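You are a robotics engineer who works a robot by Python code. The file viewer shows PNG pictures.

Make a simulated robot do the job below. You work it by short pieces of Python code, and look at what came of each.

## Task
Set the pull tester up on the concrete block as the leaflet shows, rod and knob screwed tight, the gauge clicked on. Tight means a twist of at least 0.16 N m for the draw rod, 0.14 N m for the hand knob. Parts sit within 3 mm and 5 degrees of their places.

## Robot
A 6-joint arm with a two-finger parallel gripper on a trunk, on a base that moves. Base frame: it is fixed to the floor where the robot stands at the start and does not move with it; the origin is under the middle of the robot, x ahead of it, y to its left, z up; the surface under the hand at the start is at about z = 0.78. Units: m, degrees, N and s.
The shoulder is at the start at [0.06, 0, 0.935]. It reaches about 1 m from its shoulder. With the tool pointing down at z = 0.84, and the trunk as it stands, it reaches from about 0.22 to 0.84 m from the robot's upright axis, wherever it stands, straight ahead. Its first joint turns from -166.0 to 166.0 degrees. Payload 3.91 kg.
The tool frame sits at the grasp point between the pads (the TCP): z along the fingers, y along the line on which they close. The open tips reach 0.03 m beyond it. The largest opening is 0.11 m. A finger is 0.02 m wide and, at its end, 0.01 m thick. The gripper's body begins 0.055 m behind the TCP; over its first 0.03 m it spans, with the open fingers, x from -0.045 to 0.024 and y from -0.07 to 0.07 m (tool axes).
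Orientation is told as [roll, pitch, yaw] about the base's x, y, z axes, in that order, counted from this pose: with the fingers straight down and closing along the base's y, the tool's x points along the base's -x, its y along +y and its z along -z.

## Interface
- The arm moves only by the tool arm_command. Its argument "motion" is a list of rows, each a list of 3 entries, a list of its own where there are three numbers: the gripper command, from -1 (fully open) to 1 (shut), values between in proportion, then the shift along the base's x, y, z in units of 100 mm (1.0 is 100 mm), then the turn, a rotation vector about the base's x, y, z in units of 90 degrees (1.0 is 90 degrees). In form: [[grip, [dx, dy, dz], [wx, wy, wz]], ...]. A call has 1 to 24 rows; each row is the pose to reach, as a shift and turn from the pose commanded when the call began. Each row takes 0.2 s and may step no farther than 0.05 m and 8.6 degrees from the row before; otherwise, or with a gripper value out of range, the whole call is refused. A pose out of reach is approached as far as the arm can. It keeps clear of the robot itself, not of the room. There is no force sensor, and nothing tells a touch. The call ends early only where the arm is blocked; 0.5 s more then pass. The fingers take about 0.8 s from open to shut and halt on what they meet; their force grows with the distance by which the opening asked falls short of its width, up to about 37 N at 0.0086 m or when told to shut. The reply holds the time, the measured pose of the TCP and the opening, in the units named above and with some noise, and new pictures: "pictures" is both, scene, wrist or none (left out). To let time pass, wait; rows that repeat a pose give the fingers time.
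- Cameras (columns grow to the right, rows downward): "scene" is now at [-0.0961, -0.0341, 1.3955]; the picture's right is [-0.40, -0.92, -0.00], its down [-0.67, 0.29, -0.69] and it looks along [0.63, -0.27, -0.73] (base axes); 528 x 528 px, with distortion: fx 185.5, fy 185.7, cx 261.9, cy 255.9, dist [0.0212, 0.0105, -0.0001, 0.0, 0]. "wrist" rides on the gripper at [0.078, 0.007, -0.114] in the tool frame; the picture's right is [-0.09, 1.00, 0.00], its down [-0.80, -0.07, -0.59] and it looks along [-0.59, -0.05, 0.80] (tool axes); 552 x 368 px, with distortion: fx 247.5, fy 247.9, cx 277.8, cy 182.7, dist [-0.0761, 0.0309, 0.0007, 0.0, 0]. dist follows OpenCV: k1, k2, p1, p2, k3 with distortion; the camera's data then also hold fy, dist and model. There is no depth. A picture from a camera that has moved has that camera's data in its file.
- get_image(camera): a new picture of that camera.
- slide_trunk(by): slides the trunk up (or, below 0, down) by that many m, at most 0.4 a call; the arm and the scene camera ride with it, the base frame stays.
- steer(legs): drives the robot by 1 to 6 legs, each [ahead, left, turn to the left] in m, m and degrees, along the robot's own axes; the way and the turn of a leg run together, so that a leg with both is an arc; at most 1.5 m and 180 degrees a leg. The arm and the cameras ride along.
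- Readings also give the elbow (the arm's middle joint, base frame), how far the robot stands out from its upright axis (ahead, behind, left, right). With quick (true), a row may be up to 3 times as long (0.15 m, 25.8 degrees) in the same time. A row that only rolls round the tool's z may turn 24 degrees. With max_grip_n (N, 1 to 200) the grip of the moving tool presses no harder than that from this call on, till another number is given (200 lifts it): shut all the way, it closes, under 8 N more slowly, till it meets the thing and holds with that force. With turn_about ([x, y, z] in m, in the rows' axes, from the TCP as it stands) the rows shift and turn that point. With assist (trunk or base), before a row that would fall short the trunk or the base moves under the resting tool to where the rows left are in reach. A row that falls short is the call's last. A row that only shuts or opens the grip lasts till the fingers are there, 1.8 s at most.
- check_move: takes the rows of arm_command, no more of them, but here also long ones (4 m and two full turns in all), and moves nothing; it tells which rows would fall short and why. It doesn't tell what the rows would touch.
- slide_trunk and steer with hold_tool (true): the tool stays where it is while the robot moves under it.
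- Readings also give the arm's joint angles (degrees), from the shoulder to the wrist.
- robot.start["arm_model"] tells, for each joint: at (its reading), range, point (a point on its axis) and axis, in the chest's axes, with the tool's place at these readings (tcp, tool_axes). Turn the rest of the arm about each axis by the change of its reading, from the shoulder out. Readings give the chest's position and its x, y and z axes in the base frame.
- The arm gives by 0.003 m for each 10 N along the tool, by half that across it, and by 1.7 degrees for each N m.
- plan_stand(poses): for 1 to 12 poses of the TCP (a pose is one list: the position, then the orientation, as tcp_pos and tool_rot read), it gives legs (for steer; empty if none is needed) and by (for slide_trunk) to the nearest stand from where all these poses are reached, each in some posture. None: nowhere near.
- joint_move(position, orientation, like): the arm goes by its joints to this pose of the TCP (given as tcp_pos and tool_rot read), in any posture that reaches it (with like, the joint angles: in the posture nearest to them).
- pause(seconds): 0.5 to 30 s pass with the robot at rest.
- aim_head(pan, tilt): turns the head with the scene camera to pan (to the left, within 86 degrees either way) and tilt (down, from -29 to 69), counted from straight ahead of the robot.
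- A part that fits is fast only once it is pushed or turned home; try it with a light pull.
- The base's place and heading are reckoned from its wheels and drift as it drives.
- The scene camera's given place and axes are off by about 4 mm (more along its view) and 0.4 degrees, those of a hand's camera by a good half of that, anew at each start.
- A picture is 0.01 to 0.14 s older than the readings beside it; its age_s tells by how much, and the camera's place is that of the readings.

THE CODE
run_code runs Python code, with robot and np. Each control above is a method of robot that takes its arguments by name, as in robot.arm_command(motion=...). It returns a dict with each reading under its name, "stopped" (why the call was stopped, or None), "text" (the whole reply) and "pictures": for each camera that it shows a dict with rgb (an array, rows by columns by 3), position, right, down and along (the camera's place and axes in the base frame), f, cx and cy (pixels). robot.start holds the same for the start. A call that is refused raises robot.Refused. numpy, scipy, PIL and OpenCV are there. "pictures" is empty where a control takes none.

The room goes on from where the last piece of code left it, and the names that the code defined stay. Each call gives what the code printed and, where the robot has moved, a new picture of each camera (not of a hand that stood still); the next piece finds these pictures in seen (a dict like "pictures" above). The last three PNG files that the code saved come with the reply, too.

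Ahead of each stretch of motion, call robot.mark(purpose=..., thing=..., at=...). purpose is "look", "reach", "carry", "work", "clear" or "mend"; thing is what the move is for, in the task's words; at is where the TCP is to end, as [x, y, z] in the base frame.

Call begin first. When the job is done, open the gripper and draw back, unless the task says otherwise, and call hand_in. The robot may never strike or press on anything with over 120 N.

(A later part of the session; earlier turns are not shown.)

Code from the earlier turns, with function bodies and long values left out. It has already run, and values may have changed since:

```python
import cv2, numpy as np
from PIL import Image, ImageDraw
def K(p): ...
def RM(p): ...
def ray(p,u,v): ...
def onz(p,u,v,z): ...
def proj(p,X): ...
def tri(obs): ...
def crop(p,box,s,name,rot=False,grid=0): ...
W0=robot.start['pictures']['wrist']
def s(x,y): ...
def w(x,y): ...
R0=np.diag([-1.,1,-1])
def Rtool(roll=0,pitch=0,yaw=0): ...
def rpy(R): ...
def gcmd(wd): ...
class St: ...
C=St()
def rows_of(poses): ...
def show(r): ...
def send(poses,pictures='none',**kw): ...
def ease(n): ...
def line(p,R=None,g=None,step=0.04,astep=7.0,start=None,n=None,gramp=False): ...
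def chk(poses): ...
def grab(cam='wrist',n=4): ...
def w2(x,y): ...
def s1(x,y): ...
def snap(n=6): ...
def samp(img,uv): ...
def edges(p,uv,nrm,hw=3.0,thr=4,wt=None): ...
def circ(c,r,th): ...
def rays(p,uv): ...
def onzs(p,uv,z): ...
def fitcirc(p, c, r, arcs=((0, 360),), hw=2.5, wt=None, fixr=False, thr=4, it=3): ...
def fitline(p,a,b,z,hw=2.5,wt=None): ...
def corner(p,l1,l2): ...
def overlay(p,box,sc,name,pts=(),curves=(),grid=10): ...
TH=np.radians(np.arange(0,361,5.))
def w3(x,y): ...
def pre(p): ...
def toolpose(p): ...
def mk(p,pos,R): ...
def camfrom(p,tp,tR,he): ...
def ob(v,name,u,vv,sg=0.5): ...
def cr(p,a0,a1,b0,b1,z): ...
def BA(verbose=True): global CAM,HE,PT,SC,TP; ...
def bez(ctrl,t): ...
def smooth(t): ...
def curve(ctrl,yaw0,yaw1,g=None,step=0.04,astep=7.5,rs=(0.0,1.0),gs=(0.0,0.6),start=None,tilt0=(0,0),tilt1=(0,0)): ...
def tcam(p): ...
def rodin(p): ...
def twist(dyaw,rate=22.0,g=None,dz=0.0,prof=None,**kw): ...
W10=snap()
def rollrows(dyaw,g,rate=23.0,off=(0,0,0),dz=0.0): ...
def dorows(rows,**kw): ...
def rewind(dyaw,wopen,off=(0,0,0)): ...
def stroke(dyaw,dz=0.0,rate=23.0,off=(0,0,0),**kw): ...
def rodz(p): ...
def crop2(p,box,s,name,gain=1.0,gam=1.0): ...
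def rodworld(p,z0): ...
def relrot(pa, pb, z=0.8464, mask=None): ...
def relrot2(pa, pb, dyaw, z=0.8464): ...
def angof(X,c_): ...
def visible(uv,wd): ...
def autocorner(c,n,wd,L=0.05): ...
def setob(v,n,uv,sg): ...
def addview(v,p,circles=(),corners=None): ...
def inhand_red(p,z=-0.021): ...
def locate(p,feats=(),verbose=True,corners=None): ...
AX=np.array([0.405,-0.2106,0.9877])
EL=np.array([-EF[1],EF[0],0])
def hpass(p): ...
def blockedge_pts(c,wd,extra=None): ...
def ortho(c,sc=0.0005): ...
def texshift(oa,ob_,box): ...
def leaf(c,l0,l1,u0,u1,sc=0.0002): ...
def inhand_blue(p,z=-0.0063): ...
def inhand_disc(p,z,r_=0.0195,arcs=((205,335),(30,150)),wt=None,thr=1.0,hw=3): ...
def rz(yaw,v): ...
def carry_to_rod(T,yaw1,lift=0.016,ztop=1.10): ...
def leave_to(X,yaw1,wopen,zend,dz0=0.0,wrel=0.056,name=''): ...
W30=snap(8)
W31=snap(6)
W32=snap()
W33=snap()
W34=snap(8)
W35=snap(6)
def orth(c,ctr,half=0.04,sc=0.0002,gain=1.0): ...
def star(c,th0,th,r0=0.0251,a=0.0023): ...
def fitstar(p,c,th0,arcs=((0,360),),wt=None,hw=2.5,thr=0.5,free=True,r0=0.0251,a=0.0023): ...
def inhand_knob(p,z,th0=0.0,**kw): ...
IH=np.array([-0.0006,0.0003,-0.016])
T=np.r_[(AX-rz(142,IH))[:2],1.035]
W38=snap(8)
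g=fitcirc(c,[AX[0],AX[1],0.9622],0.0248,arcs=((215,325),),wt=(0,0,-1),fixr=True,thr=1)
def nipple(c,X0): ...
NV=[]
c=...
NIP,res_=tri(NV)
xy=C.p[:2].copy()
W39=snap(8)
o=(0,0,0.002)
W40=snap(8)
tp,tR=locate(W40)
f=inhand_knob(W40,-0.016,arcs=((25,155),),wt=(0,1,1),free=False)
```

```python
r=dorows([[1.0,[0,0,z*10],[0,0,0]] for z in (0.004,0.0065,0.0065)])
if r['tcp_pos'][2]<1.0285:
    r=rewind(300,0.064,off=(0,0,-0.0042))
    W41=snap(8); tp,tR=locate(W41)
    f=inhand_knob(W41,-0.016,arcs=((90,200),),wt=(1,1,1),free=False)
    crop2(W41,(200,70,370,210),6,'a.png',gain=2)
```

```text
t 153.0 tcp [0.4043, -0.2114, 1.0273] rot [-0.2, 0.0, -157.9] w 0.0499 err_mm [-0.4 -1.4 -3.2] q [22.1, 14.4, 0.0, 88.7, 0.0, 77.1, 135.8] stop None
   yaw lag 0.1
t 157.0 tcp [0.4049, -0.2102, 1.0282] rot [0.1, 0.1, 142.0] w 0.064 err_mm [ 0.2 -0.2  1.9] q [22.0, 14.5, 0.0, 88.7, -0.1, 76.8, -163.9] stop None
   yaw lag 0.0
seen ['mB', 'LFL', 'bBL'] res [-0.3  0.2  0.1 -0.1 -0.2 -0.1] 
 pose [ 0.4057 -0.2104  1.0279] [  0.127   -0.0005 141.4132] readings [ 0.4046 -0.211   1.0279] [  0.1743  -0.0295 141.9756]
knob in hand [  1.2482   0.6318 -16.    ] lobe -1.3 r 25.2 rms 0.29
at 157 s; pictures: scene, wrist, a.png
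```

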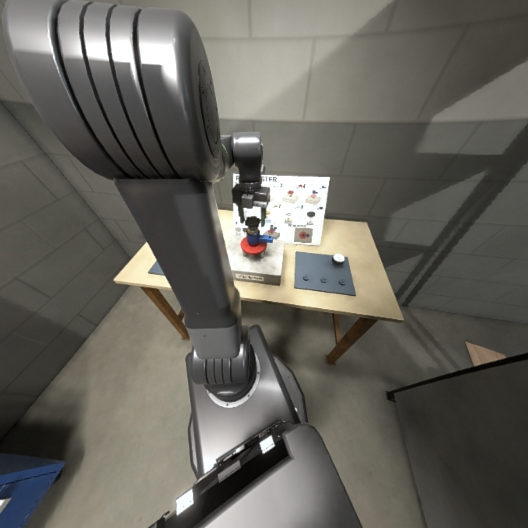

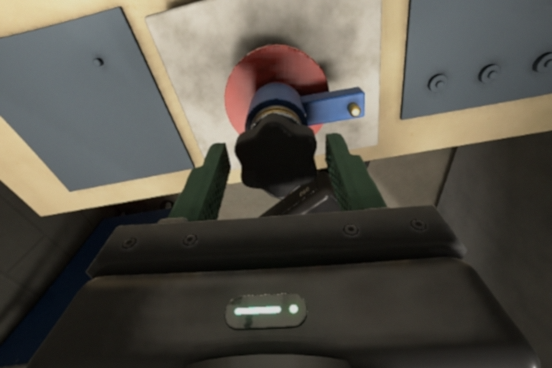

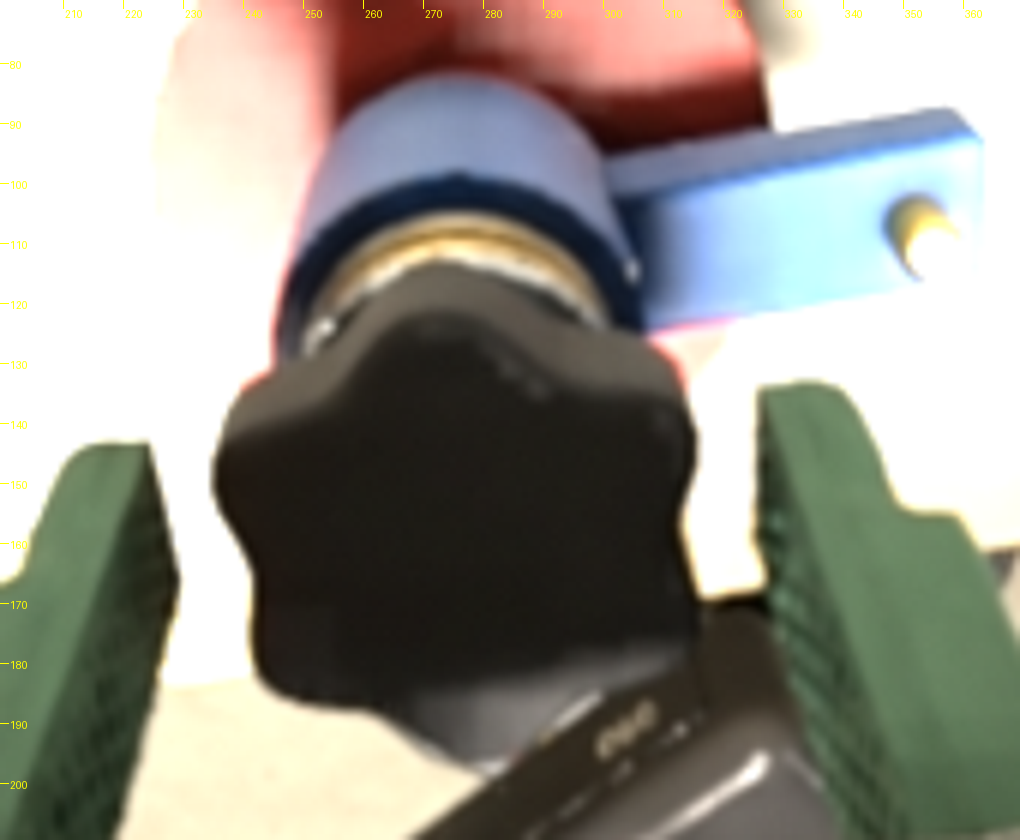

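```python
def knobcheck(p):
    tp,tR=locate(p,verbose=False); ct=tcam(p); best=None
    for t0 in range(0,60,10):
        try: f=fitstar(ct,[0.0003,0,-0.016],t0,r0=0.0252,a=0.0024,arcs=((30,150),),wt=(1,1,1),free=False,hw=3.5,thr=1.0)
        except Exception: continue
        sc=len(f['e'])/(f['rms']+0.15)
        if best is None or sc>best[0]: best=(sc,f)
    f=best[1]; lobe=(f['th']+30)%60-30
    print('   tool z %.4f lobe in hand %.1f centre'%(tp[2],lobe),np.round(f['c'][:2]*1e3,1),'rms %.2f n %d'%(f['rms'],len(f['e'])))
    c=camfrom(p,tp,tR,HE)
    if visible(proj(c,NIP)[0],0.05) and np.hypot(*(proj(c,NIP)[0]-[276,158]))>50:
        try: g=nipple(c,NIP); print('   nipple',g['c'],angof(g['c'],AX))
        except Exception: print('   nipple not found')
    return lobe
r=dorows([[1.0,[0,0,-0.008],[0,0,0]]]+[[1.0,[0,0,-0.008],[0,0,0]]]+rollrows(-150,1.0,rate=20,off=(0,0,-0.0008),dz=-0.0007))
W42=snap(6); lb=knobcheck(W42)
if abs(lb)<4:
    r=dorows(rollrows(-150,1.0,rate=20,dz=-0.0007)); W43=snap(6); lb=knobcheck(W43)
crop2(snap(4),(170,50,390,210),5,'a.png',gain=2)
```

```text
t 160.8 tcp [0.4045, -0.2106, 1.0259] rot [0.1, -0.1, -8.3] w 0.0499 err_mm [-0.2 -0.6  1.1] q [22.2, 14.5, 0.0, 89.0, 0.1, 76.4, -13.9] stop None
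   yaw lag -0.3
   tool z 1.0260 lobe in hand 0.5 centre [1.6 0. ] rms 0.11 n 36
   nipple [ 0.37   -0.2633  0.9543] (np.float64(-123.6), np.float64(0.0632))
t 162.9 tcp [0.4062, -0.2098, 1.025] rot [0.2, -0.1, -158.3] w 0.0499 err_mm [1.5 0.2 0.9] q [21.8, 14.6, 0.0, 89.1, -0.3, 76.3, 136.5] stop None
   yaw lag -0.3
   tool z 1.0252 lobe in hand -0.0 centre [1.7 0.1] rms 0.20 n 36
at 163 s; pictures: scene, wrist, a.png
```

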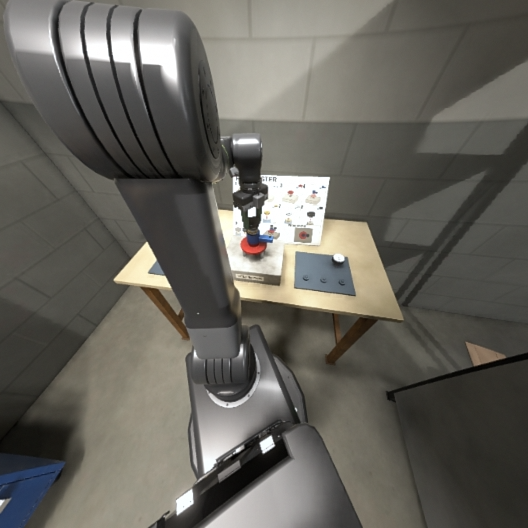

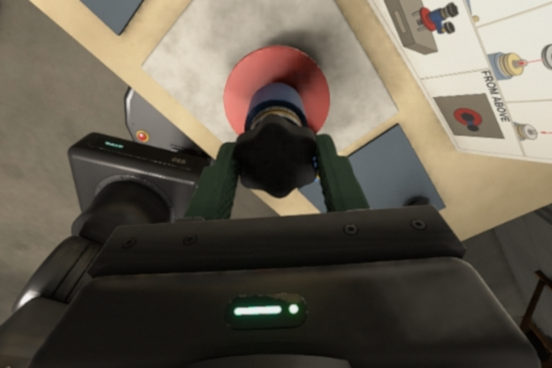

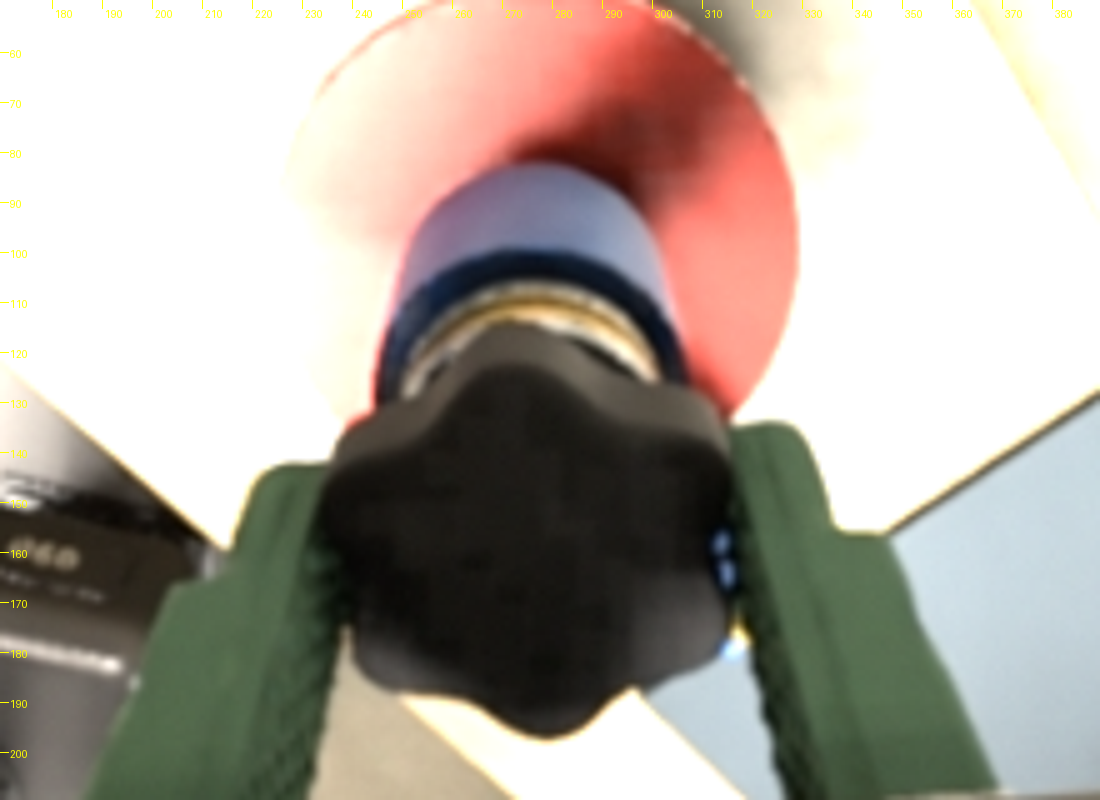

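```python
r=rewind(300,0.062)
W44=snap(6); lb=knobcheck(W44)
o=(-0.0008,0.0003,0)
r=dorows([[1.0,[o[0]*10,o[1]*10,0],[0,0,0]]]*2+rollrows(-100,1.0,rate=20,off=o,dz=-0.0005))
W45=snap(6); lb=knobcheck(W45); k=1
while abs(lb)<4 and k<3 and not r['stopped']:
    r=dorows(rollrows(-100,1.0,rate=20,dz=-0.0005)); W45=snap(6); lb=knobcheck(W45); k+=1
crop2(W45,(170,50,390,210),5,'a.png',gain=2)
```

```text
t 166.7 tcp [0.4064, -0.2099, 1.0249] rot [0.4, -0.3, 142.1] w 0.0618 err_mm [1.7 0.1 0.8] q [21.9, 14.7, 0.0, 88.9, -0.3, 76.6, -163.9] stop None
   yaw lag 0.1
   tool z 1.0248 lobe in hand -0.6 centre [1.7 0.2] rms 0.14 n 21
   nipple [ 0.3708 -0.2634  0.9543] (np.float64(-122.9), np.float64(0.0629))
t 169.7 tcp [0.4065, -0.2096, 1.0251] rot [0.3, -0.2, 41.9] w 0.05 err_mm [2.6 0.1 1.5] q [22.2, 14.7, 0.0, 88.9, 0.2, 76.6, -64.1] stop None
   yaw lag -0.1
   tool z 1.0249 lobe in hand -0.2 centre [-0.5  0.2] rms 0.12 n 35
   nipple [ 0.3694 -0.2627  0.9543] (np.float64(-124.4), np.float64(0.0631))
t 171.4 tcp [0.404, -0.2104, 1.0252] rot [0.3, -0.2, -58.3] w 0.0502 err_mm [ 0.1 -0.7  2.1] q [22.2, 14.5, 0.0, 89.2, 0.0, 76.0, 36.2] stop None
   yaw lag -0.3
   tool z 1.0239 lobe in hand -0.1 centre [-0.4  0.1] rms 0.10 n 37
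t 172.9 tcp [0.4035, -0.2097, 1.0238] rot [0.1, 0.0, -158.5] w 0.05 err_mm [-0.4 -0.   1.2] q [22.1, 14.4, 0.0, 89.4, -0.2, 76.0, 136.4] stop None
   yaw lag -0.5
   tool z 1.0242 lobe in hand -0.1 centre [-0.4  0.2] rms 0.24 n 35
at 173 s; pictures: scene, wrist, a.png
```

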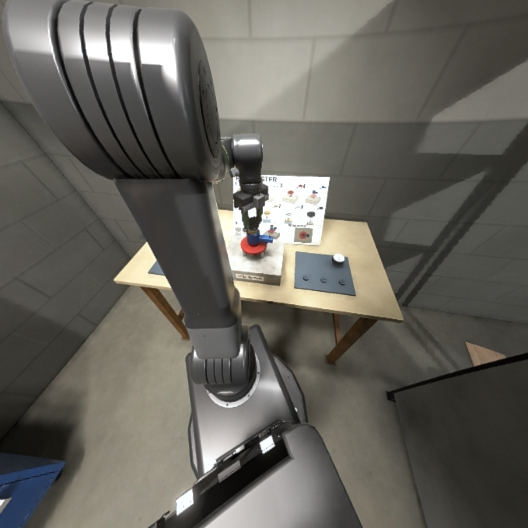

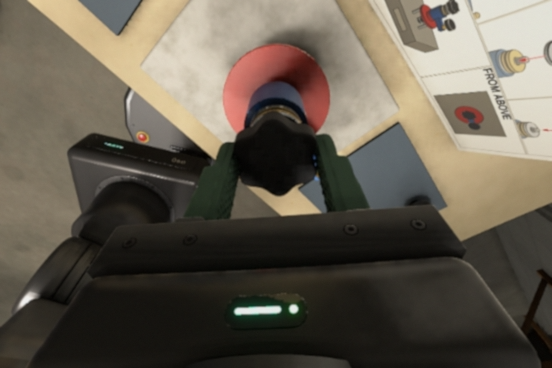

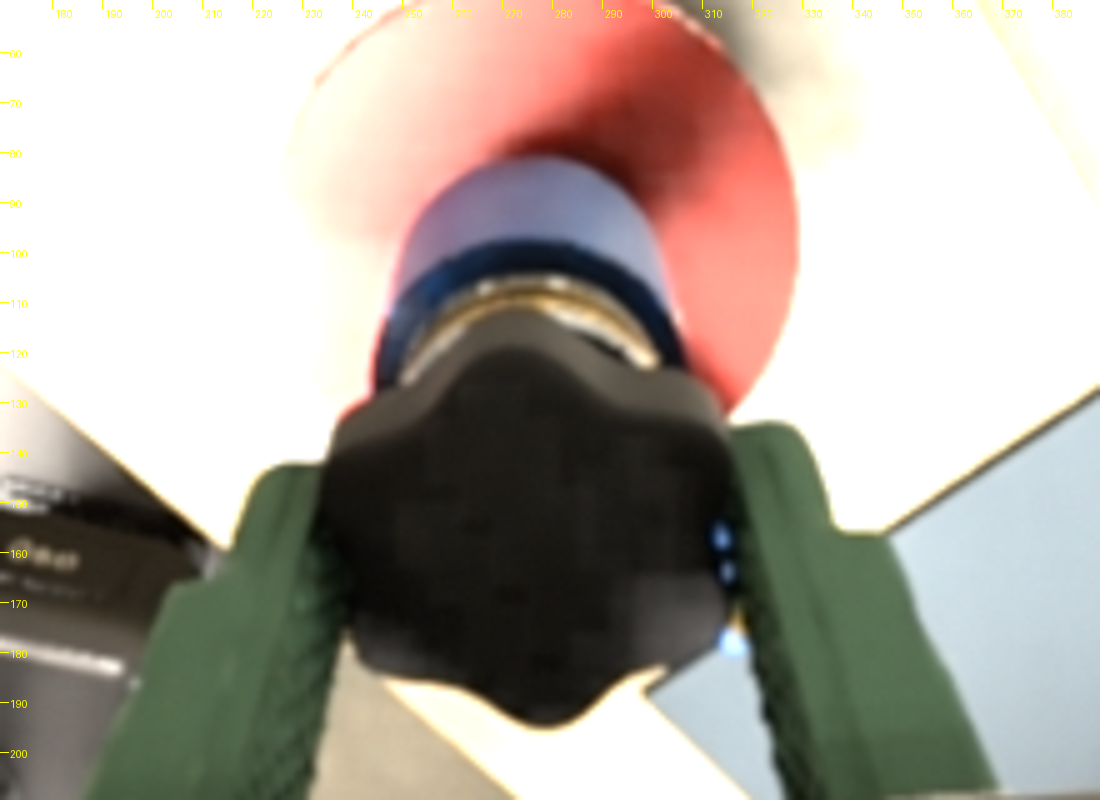

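```python
r=rewind(300,0.062)
W46=snap(6); lb=knobcheck(W46)
r=dorows([[1.0,[0,0,0],[0,0,0]]]+rollrows(-100,1.0,rate=18,dz=-0.0004))
W47=snap(6); lb=knobcheck(W47); k=1
while abs(lb)<4 and k<3 and not r['stopped'] and abs(((r['tool_rot'][2]-C.yaw+180)%360)-180)<1.0:
    r=dorows(rollrows(-100,1.0,rate=18,dz=-0.0004)); W47=snap(6); lb=knobcheck(W47); k+=1
crop2(W47,(170,20,390,210),5,'a.png',gain=2)
```

```text
t 177.0 tcp [0.4031, -0.2114, 1.0239] rot [-0.1, -0.3, 142.1] w 0.0617 err_mm [-0.8 -1.7  1.3] q [22.3, 14.7, 0.0, 89.1, 0.2, 76.4, -164.4] stop None
   yaw lag 0.1
   tool z 1.0228 lobe in hand -0.2 centre [ 1.1 -0.8] rms 0.14 n 24
   nipple [ 0.3697 -0.2634  0.9543] (np.float64(-123.8), np.float64(0.0635))
t 180.2 tcp [0.4042, -0.2108, 1.0224] rot [-0.1, -0.2, 41.7] w 0.0499 err_mm [ 0.3 -1.1  0.2] q [22.2, 14.6, 0.0, 89.4, 0.1, 75.9, -63.8] stop None
   yaw lag -0.3
   tool z 1.0226 lobe in hand -0.3 centre [1.2 0.1] rms 0.24 n 36
   nipple [ 0.3691 -0.2624  0.9543] (np.float64(-124.7), np.float64(0.063))
t 181.9 tcp [0.4043, -0.211, 1.0219] rot [0.0, -0.3, -58.3] w 0.0499 err_mm [ 0.4 -1.3  0.1] q [22.0, 14.6, 0.0, 89.5, -0.2, 75.7, 36.3] stop None
   yaw lag -0.3
   tool z 1.0213 lobe in hand -0.1 centre [1.2 0.1] rms 0.14 n 37
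t 183.8 tcp [0.4028, -0.2104, 1.0212] rot [0.1, -0.1, -158.5] w 0.0499 err_mm [-1.1 -0.7 -0.2] q [22.0, 14.6, 0.0, 89.6, -0.2, 75.8, 136.6] stop None
   yaw lag -0.5
   tool z 1.0215 lobe in hand -0.0 centre [1.1 0.1] rms 0.17 n 35
at 184 s; pictures: scene, wrist, a.png
```

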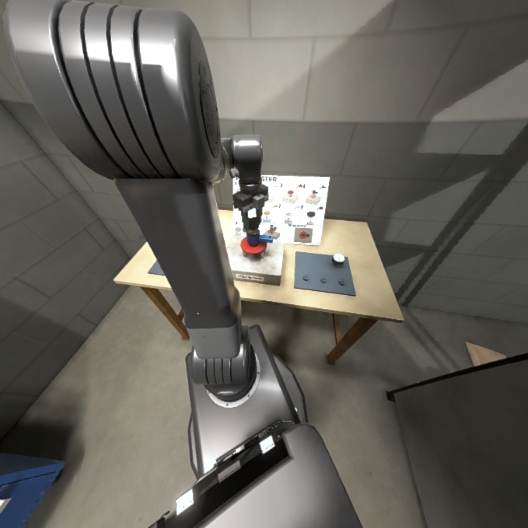

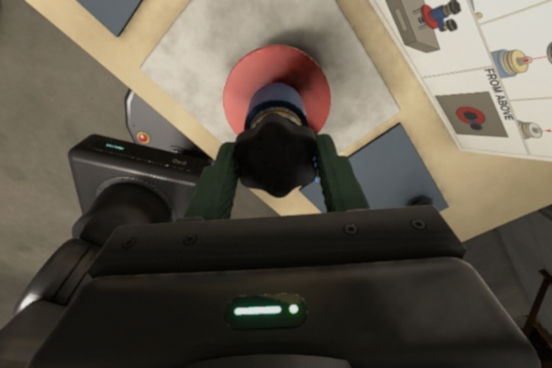

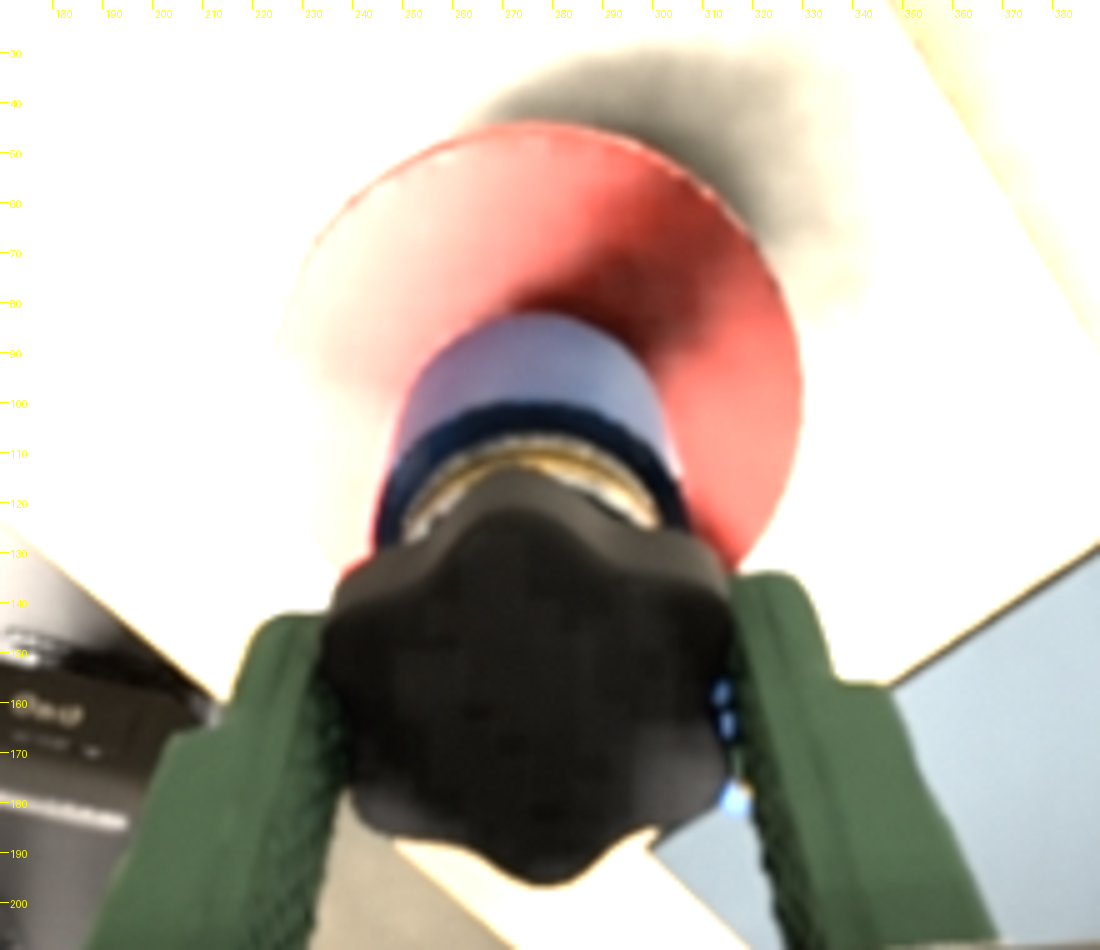

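```python
r=rewind(300,0.062)
W48=snap(6); lb=knobcheck(W48)
r=dorows([[1.0,[0,0,0],[0,0,0]]]+rollrows(-100,1.0,rate=18,dz=-0.0004))
W49=snap(6); lb=knobcheck(W49); k=1
while abs(lb)<4 and k<3 and not r['stopped'] and abs(((r['tool_rot'][2]-C.yaw+180)%360)-180)<1.0:
    r=dorows(rollrows(-100,1.0,rate=18,dz=-0.0004)); W49=snap(6); lb=knobcheck(W49); k+=1
crop2(W49,(170,20,390,210),5,'a.png',gain=2)
S49=grab('scene',8); crop(S49,(225,200,290,270),12,'b.png')
```

```text
t 188.0 tcp [0.4052, -0.2095, 1.0235] rot [0.3, -0.2, 141.8] w 0.0619 err_mm [1.3 0.2 2.1] q [21.8, 14.7, 0.0, 89.2, -0.3, 76.3, -163.5] stop None
   yaw lag -0.2
   tool z 1.0231 lobe in hand 0.7 centre [-0.4  0.8] rms 0.20 n 27
   nipple [ 0.3705 -0.2635  0.9543] (np.float64(-123.1), np.float64(0.0631))
t 191.1 tcp [0.4059, -0.2111, 1.0238] rot [0.1, -0.1, 41.8] w 0.0499 err_mm [ 2.  -1.4  2.8] q [22.1, 14.7, 0.0, 89.3, 0.1, 76.0, -64.0] stop None
   yaw lag -0.2
   tool z 1.0229 lobe in hand -0.3 centre [-0.   0.2] rms 0.14 n 36
   nipple [ 0.3703 -0.2635  0.9543] (np.float64(-123.3), np.float64(0.0632))
t 192.9 tcp [0.4044, -0.2126, 1.0223] rot [0.2, -0.1, -58.3] w 0.0499 err_mm [ 0.5 -2.9  1.7] q [22.1, 14.6, 0.0, 89.5, 0.0, 75.7, 36.2] stop None
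   yaw lag -0.3
   tool z 1.0212 lobe in hand -0.1 centre [0.  0.2] rms 0.12 n 37
t 194.9 tcp [0.4046, -0.2107, 1.021] rot [0.1, 0.0, -158.2] w 0.0502 err_mm [ 0.7 -1.   0.8] q [22.0, 14.6, 0.0, 89.7, -0.2, 75.5, 136.2] stop None
   yaw lag -0.2
   tool z 1.0208 lobe in hand 0.6 centre [1.2 0. ] rms 0.15 n 35
at 195 s; pictures: scene, wrist, a.png, b.png
```

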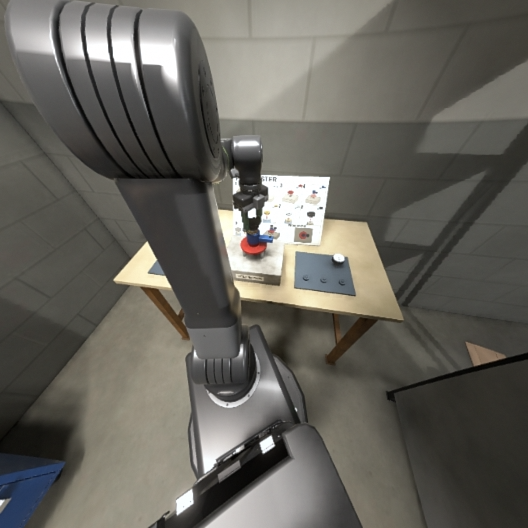

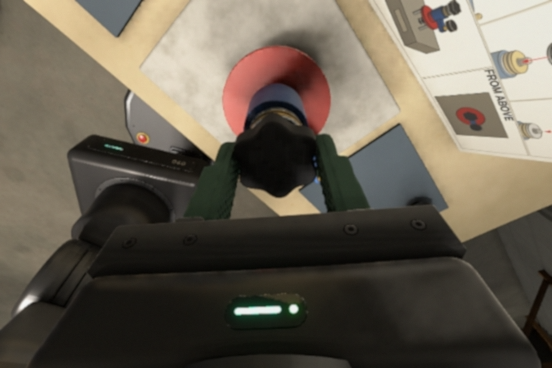

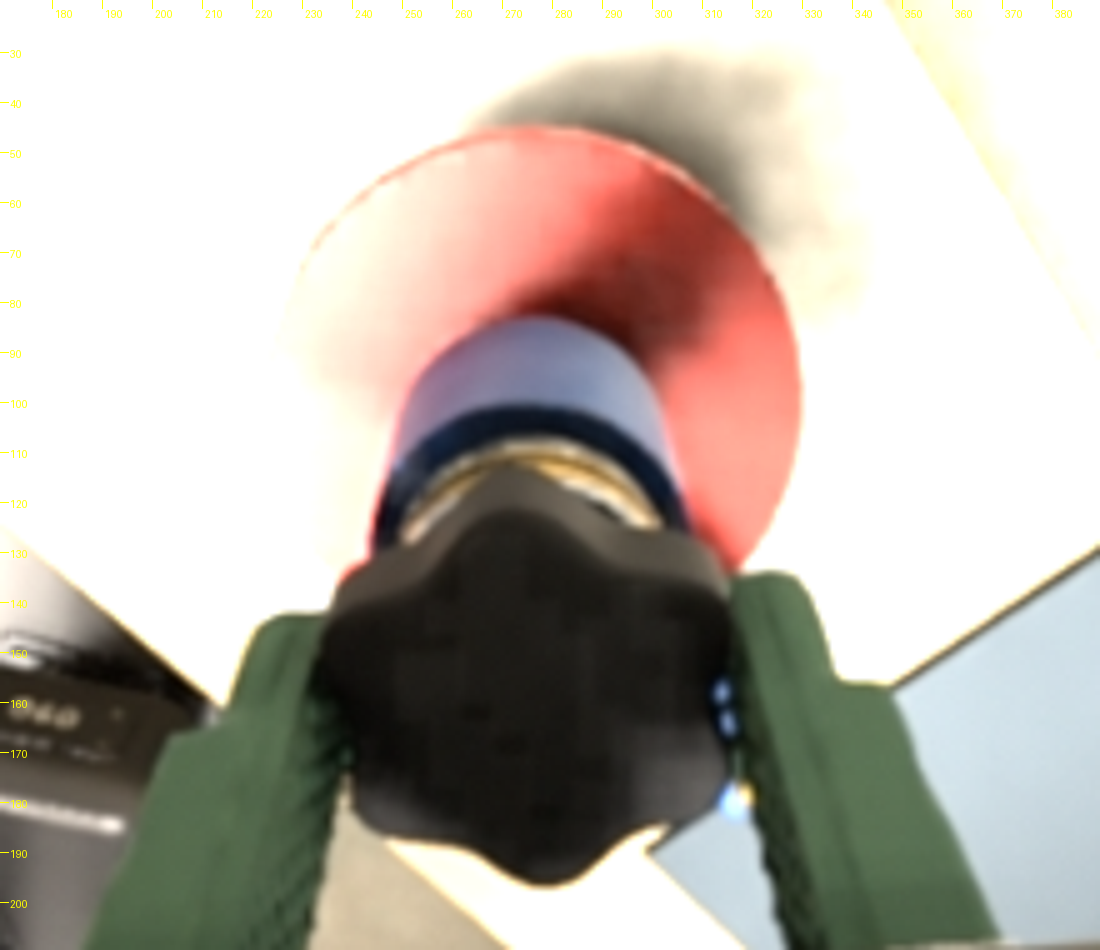

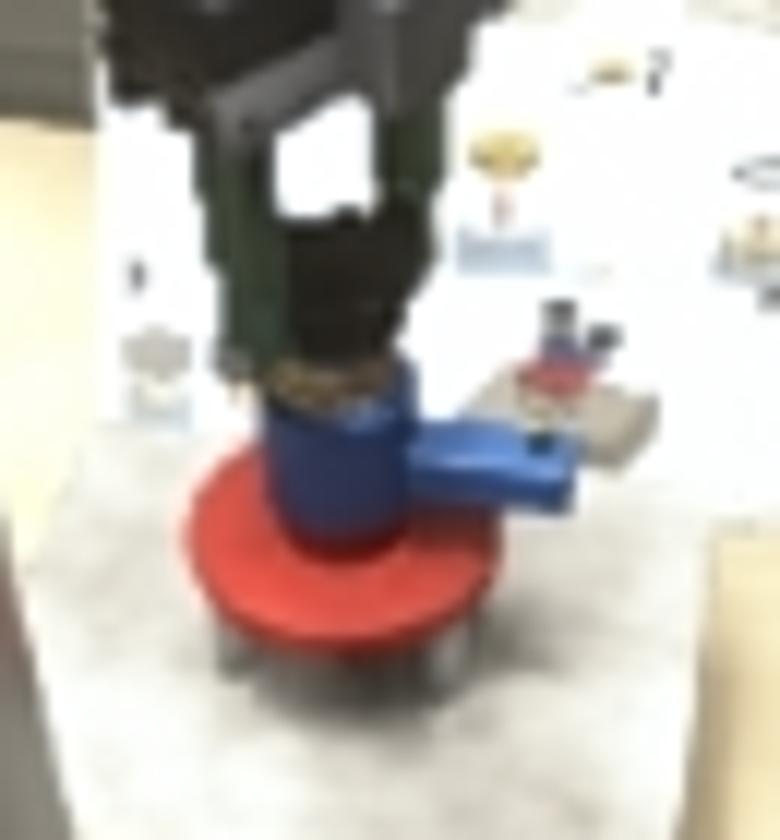

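```python
r=dorows([[1.0,[0,0,0],[0,0,float(-a_/90)]] for a_ in (3,8,13,18,22,24,25,25)])
W50=snap(6); lb=knobcheck(W50)
crop2(W50,(170,20,390,210),5,'a.png',gain=2)
```

```text
t 196.6 tcp [0.4048, -0.2108, 1.0214] rot [0.1, -0.1, 177.6] w 0.0557 err_mm [ 0.9 -1.1  1.2] q [22.0, 14.7, 0.0, 89.5, -0.2, 75.8, 160.4] stop None
   yaw lag 0.6
   tool z 1.0211 lobe in hand 23.6 centre [1.2 0.2] rms 0.20 n 27
at 197 s; pictures: scene, wrist, a.png
```

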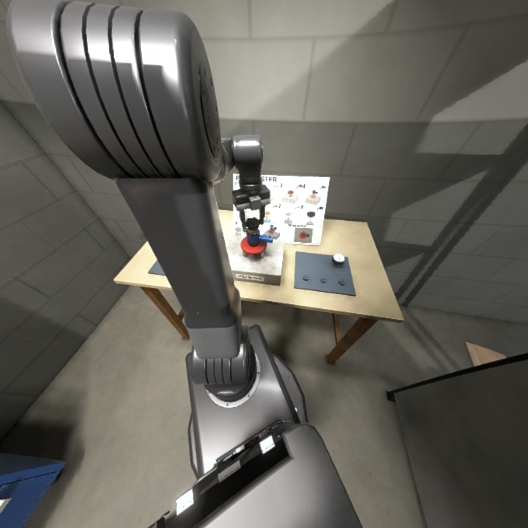

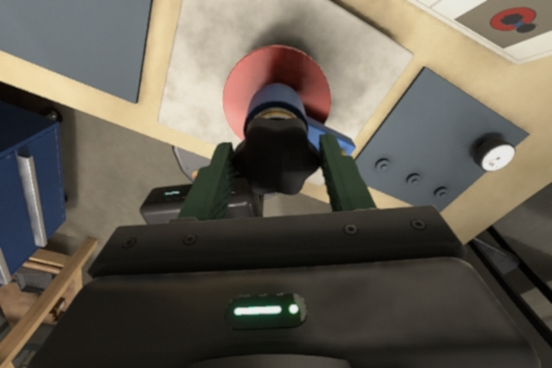

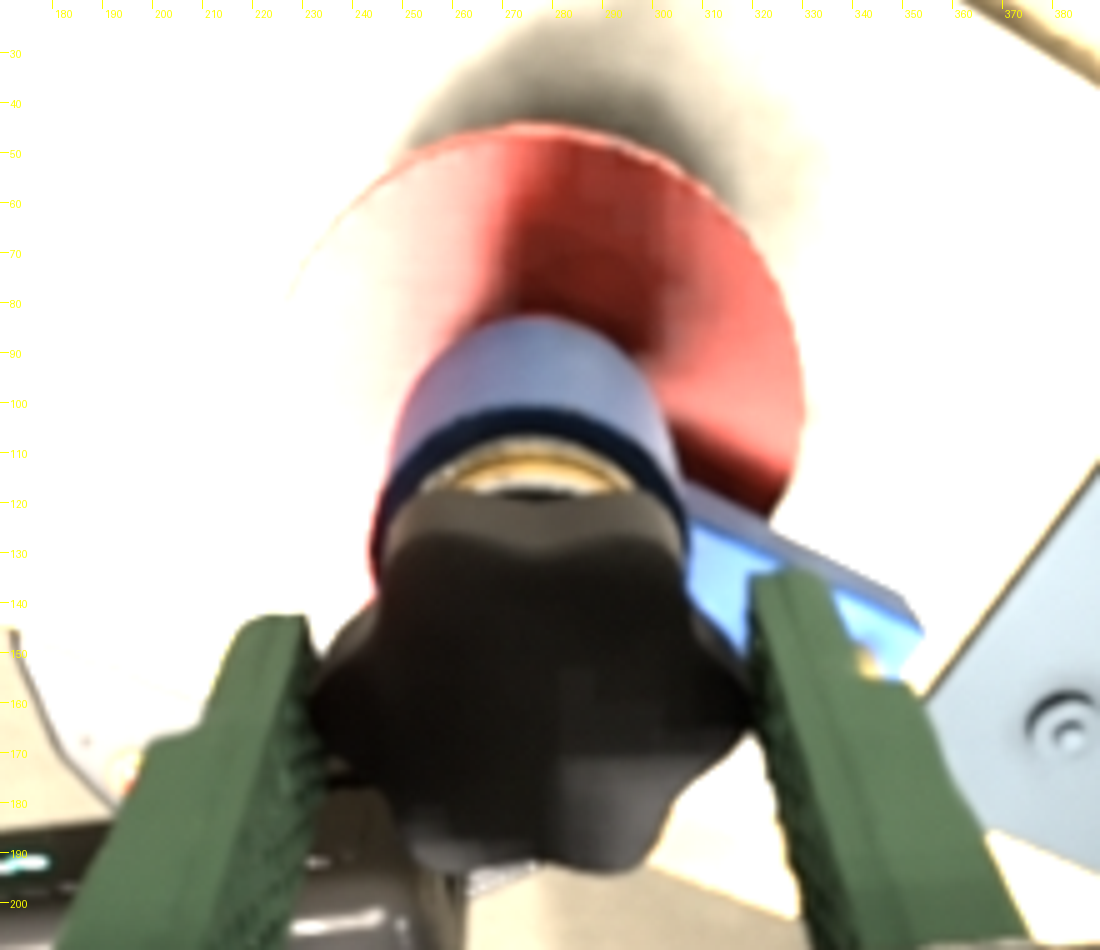

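```python
c=camfrom(W50,*locate(W50),HE)
print('nipple predicted',proj(c,NIP))
l=fitline(c,(309,126),(322,132),0.941,wt=None); print('arm edge',np.degrees(np.arctan2(l['d'][1],l['d'][0])))
c38=camfrom(W38,*locate(W38,verbose=False),HE)
for a_,b_ in (((305,99),(355,89)),((328,117),(355,112))):
    l=fitline(c38,a_,b_,0.941); print('before',np.degrees(np.arctan2(l['d'][1],l['d'][0])))
GA=PT['gauge'].copy()
GV=[]
for nm,p,arcs in (('W50',W50,((0,360),)),('W32',W32,((80,320),)),('W33',W33,((170,320),)),('W0',W0,((0,360),)),('W10',W10,((130,260),))):
    cc=camfrom(p,*locate(p,verbose=False),HE) if nm!='W0' else CAM['W0']
    f=fitcirc(cc,GA,0.0235,arcs=arcs,wt=(0,0,-1),hw=4); print(nm,f['c'],round(f['r']*1e3,1),round(f['rms'],2)); GV.append((cc,*f['uv']))
GA,res_=tri(GV); print(GA,res_)
c32=GV[1][0]
Image.fromarray(np.hstack([orth(c32,GA,gain=1.0),orth(c,GA,gain=1.0)])).save('a.png')
overlay(dict(W50,rgb=W50['rgb']*2),(455,115,535,190),12,'b.png',curves=[proj(c,circ([GA[0],GA[1],z],r_,TH)) for z,r_ in ((GA[2],0.0245),(GA[2]-0.02,0.0245),(0.7855,0.008))])
```

```text
seen ['mC', 'mD', 'LFR', 'bFL', 'bBR'] res [ 0.4 -0.2 -0.7 -0.2  0.4  0.4 -0.3 -0.   0.1  0.1] 
 pose [ 0.4049 -0.2107  1.0211] [  0.0705  -0.1278 177.8574] readings [ 0.4052 -0.2104  1.0212] [  0.1486  -0.1342 177.6104]
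nipple predicted [[341.9616 158.294 ]]
arm edge 56.77544184298679
before 57.64892853696796
before 57.29160519517039
W50 [ 0.2584 -0.5329  0.8236] 22.1 0.18
no landmarks; readings [ 0.1693 -0.488   0.8571]
W32 [ 0.2585 -0.5323  0.8236] 21.9 0.1
no landmarks; readings [ 0.1686 -0.4874  0.8222]
W33 [ 0.2594 -0.5325  0.8236] 21.9 0.08
W0 [ 0.2598 -0.5328  0.8236] 22.1 0.19
W10 [ 0.2581 -0.5339  0.8236] 22.0 0.22
[ 0.2588 -0.5326  0.8241] [array([ 0.2, -0. ]), array([-0.7,  0.5]), array([-0.2,  0.1]), array([ 0.1, -0.3]), array([-0.5, -0.1])]
at 197 s; pictures: a.png, b.png
```

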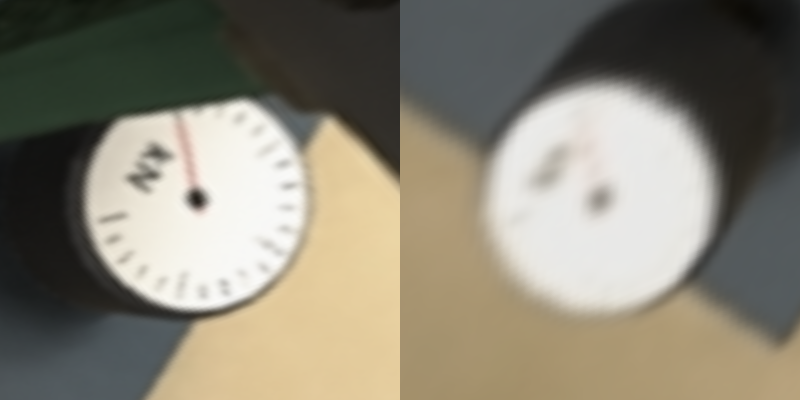

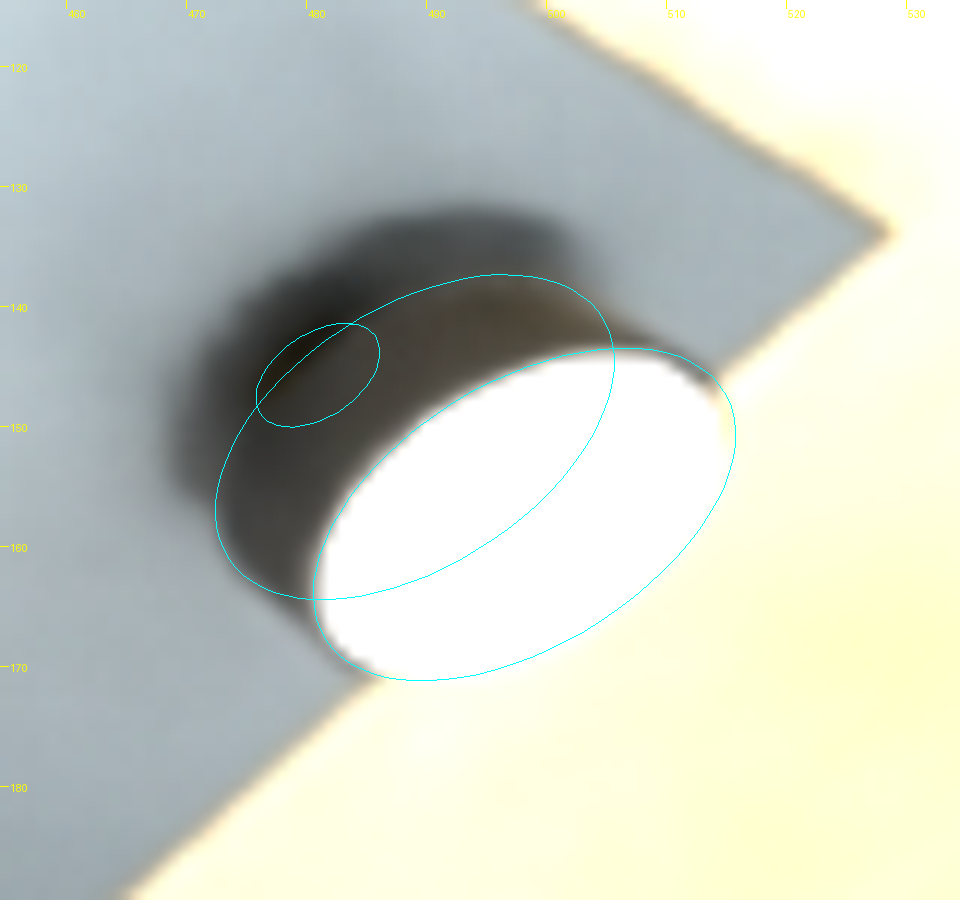

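```python
robot.mark(purpose='clear',thing='hand knob',at=[0.405,-0.211,1.055])
send([(C.p.copy(),C.R,gcmd(0.072))],max_grip_n=200)
robot.mark(purpose='reach',thing='gauge',at=[float(GA[0]),float(GA[1]),0.837])
A_=[(np.r_[C.p[:2],z],C.R,C.g) for z in (1.032,1.052)]
B_=curve([[C.p[0],C.p[1],1.10],[GA[0]+0.01,GA[1]+0.04,1.08],[GA[0],GA[1],0.98],[GA[0],GA[1],0.888]],C.yaw,-122.5,start=A_[-1],g=gcmd(0.068),step=0.036,astep=8.0)
E=np.r_[GA[:2],0.88]
P=A_+B_+[(E+[0,0,0.002],B_[-1][1],B_[-1][2]),(E,B_[-1][1],B_[-1][2])]
for p_,R_,g_ in P: print(p_,round(np.hypot(*(p_-AX)[:2]),3),rpy(R_)[2].round(1))
r=send(P); C.yaw=-122.5
W51=snap(6); tp,tR=locate(W51); c=camfrom(W51,tp,tR,HE)
f=fitcirc(c,GA,0.022,wt=(0,0,-1),hw=4); print(f['c'],f['r'],f['rms'])
overlay(W51,(180,60,380,215),5,'a.png',pts=[f['e']])
```

```text
t 197.5 tcp [0.4034, -0.2091, 1.0218] rot [0.1, -0.1, 177.1] w 0.072 err_mm [-0.5  0.6  1.6] q [22.0, 14.6, 0.0, 89.6, -0.1, 75.8, 160.9] stop None
[ 0.4039 -0.2097  1.032 ] 0.001 177.0
[ 0.4039 -0.2097  1.052 ] 0.001 177.0
[ 0.3991 -0.2198  1.0649] 0.011 -180.0
[ 0.3842 -0.2513  1.073 ] 0.046 -175.2
[ 0.3689 -0.2839  1.0742] 0.082 -171.0
[ 0.3538 -0.3164  1.0719] 0.118 -166.8
[ 0.3388 -0.3488  1.0667] 0.153 -162.5
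[ 0.3242 -0.3807  1.0589] 0.188 -158.1
[ 0.31   -0.412   1.0482] 0.223 -153.5
[ 0.2965 -0.4422  1.0341] 0.256 -148.6
[ 0.284  -0.4707  1.016 ] 0.287 -143.4
[ 0.2732 -0.496   0.9929] 0.314 -137.9
[ 0.265  -0.5159  0.9642] 0.336 -132.3
[ 0.2603 -0.5282  0.9308] 0.349 -127.1
[ 0.2589 -0.5322  0.9024] 0.353 -123.8
[ 0.2588 -0.5326  0.888 ] 0.354 -122.5
[ 0.2588 -0.5326  0.882 ] 0.354 -122.5
[ 0.2588 -0.5326  0.88  ] 0.354 -122.5
t 201.4 tcp [0.2596, -0.532, 0.8793] rot [0.1, 0.4, -122.5] w 0.0681 err_mm [ 0.8  0.6 -0.7] q [62.9, 43.2, 0.0, 71.6, 0.2, 65.2, 59.5] stop None
no landmarks; readings [ 0.2595 -0.5319  0.8794]
[ 0.2586 -0.5324  0.8241] 0.022049901946238033 0.08264163713330301
at 201 s; pictures: scene, wrist, a.png
```

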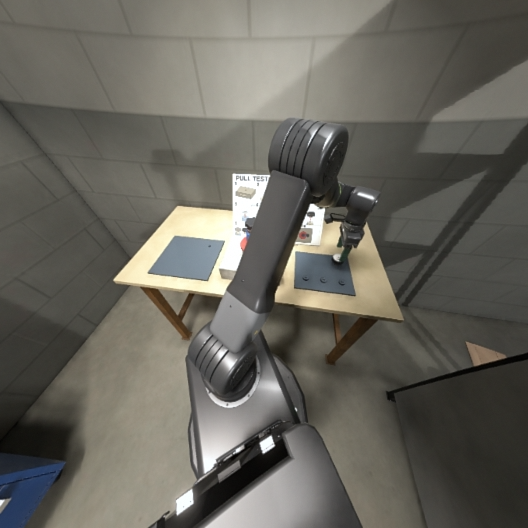

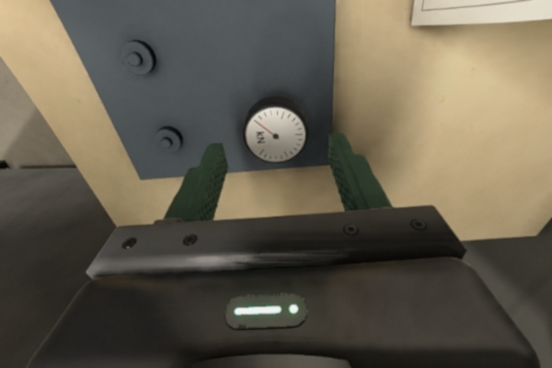

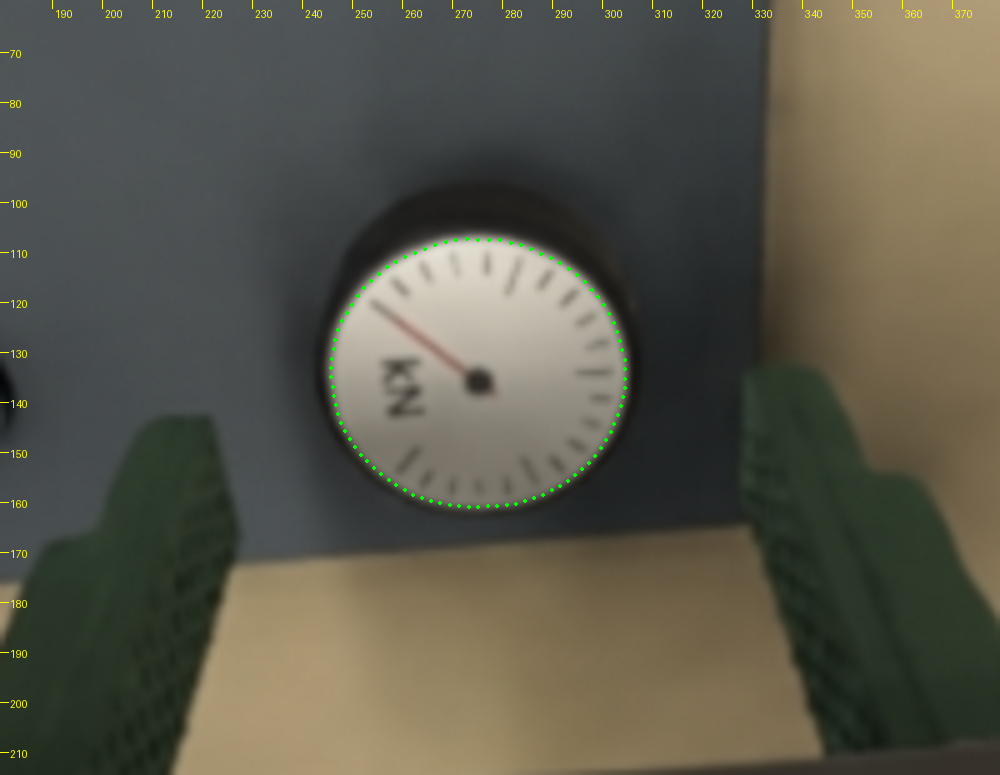

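```python
C.p=tp.copy(); C.R=Rtool(0.05,0.2,-122.5)
P=line([f['c'][0],f['c'][1],0.8355],Rtool(0,0,-122.5),g=gcmd(0.06),n=4,gramp=True)
r=send(P+[P[-1],(P[-1][0],P[-1][1],1.0)])
W52=snap(6); tp,tR=locate(W52); zg=(GA-tp)[2]
def inhand_gauge(p,z):
    f=fitcirc(tcam(p),[0,0,z],0.022,wt=(0,0,-1),hw=4); print('gauge in hand',f['c']*1e3,'r',round(f['r']*1e3,2),'rms',round(f['rms'],2)); return f
f=inhand_gauge(W52,zg); print(rpy(tR))
overlay(W52,(200,90,350,215),6,'a.png',pts=[f['e']])
```

```text
t 203.7 tcp [0.2576, -0.534, 0.8367] rot [-0.3, -0.1, -122.5] w 0.049 err_mm [-1.  -1.6  1.2] q [63.0, 46.5, 0.0, 73.7, -0.2, 59.8, 59.6] stop None
no landmarks; readings [ 0.2573 -0.5337  0.8366]
gauge in hand [ -0.7545   0.1323 -12.4919] r 22.13 rms 0.06
[  -0.2298   -0.0957 -122.4757]
at 204 s; pictures: scene, wrist, a.png
```

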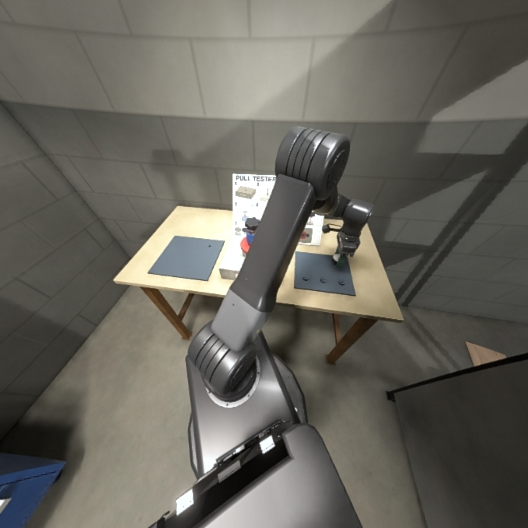

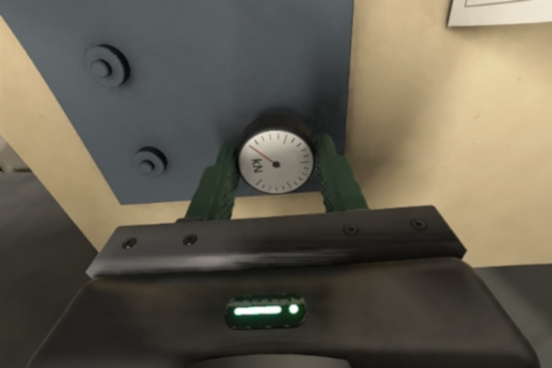

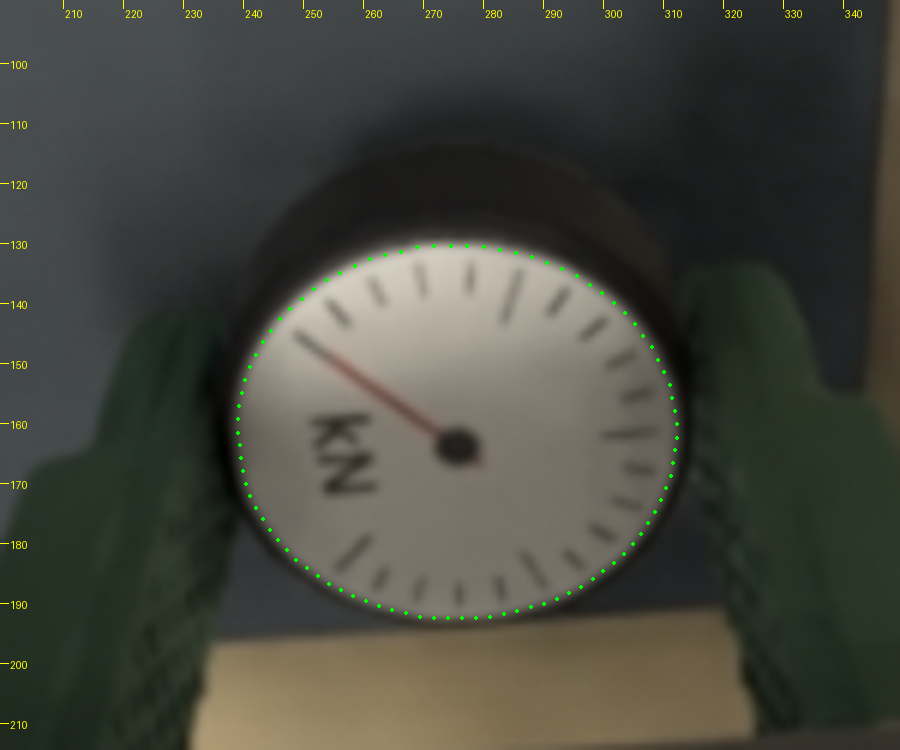

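```python
IH=np.array([-0.00075,0.00013,-0.0125])
C.p=C.p+[-0.0008,-0.0009,0.0008]
TG=np.r_[(NIP-rz(-122.5,IH))[:2],1.016]; T=TG-0.026*EL
robot.mark(purpose='carry',thing='gauge',at=[float(TG[0]),float(TG[1]),0.993])
p0=C.p.copy(); A_=[(p0+[0,0,z],C.R,C.g) for z in (0.006,0.02)]
B_=curve([[p0[0],p0[1],0.98],[T[0]-0.07,T[1]-0.15,1.05],T-0.008*EL+[0,0,0.002]],-122.5,-122.5,start=A_[-1],step=0.035)
P=A_+B_+[(T-0.002*EL,C.R,C.g),(T,C.R,C.g),(T,C.R,C.g)]
for p_,R_,g_ in P: print(p_,round(np.hypot(*(p_-NIP)[:2]),3))
r=send(P)
W53=snap(8); f=inhand_gauge(W53,-0.0125); tp,tR=locate(W53); c=camfrom(W53,tp,tR,HE)
print('nipple predicted',proj(c,NIP))
crop2(W53,(200,0,350,210),6,'a.png',gain=1.3)
```

```text
[ 0.2578 -0.5333  0.8423] 0.293
[ 0.2578 -0.5333  0.8563] 0.293
[ 0.2579 -0.5327  0.873 ] 0.292
[ 0.2595 -0.5275  0.9059] 0.286
[ 0.263  -0.5164  0.9371] 0.275
[ 0.2686 -0.4991  0.9651] 0.257
[ 0.2764 -0.4764  0.9882] 0.233
[ 0.2861 -0.4497  1.0056] 0.205
[ 0.2972 -0.4205  1.0172] 0.173
[ 0.3092 -0.39    1.0237] 0.141
[ 0.322  -0.3592  1.0257] 0.107
[ 0.3351 -0.3286  1.024 ] 0.074
[ 0.3459 -0.3044  1.0205] 0.048
[ 0.3514 -0.2925  1.018 ] 0.035
[ 0.3546 -0.2874  1.016 ] 0.029
[ 0.3557 -0.2857  1.016 ] 0.027
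[ 0.3557 -0.2857  1.016 ] 0.027
t 207.4 tcp [0.3563, -0.2874, 1.0181] rot [-0.3, -0.1, -122.5] w 0.049 err_mm [ 0.6 -1.7  2.1] q [34.9, 16.1, 0.0, 88.5, -0.1, 75.5, 87.6] stop None
gauge in hand [ -0.778    0.0985 -12.5   ] r 22.08 rms 0.08
seen ['bFR', 'bBR'] res [-0.1 -0.2  0.4  0.1] 
 pose [ 0.3574 -0.2869  1.0179] [  -0.1567   -0.0539 -122.5473] readings [ 0.3561 -0.2869  1.0178] [  -0.2262   -0.0821 -122.4859]
nipple predicted [[269.8356  95.5523]]
at 207 s; pictures: scene, wrist, a.png
```

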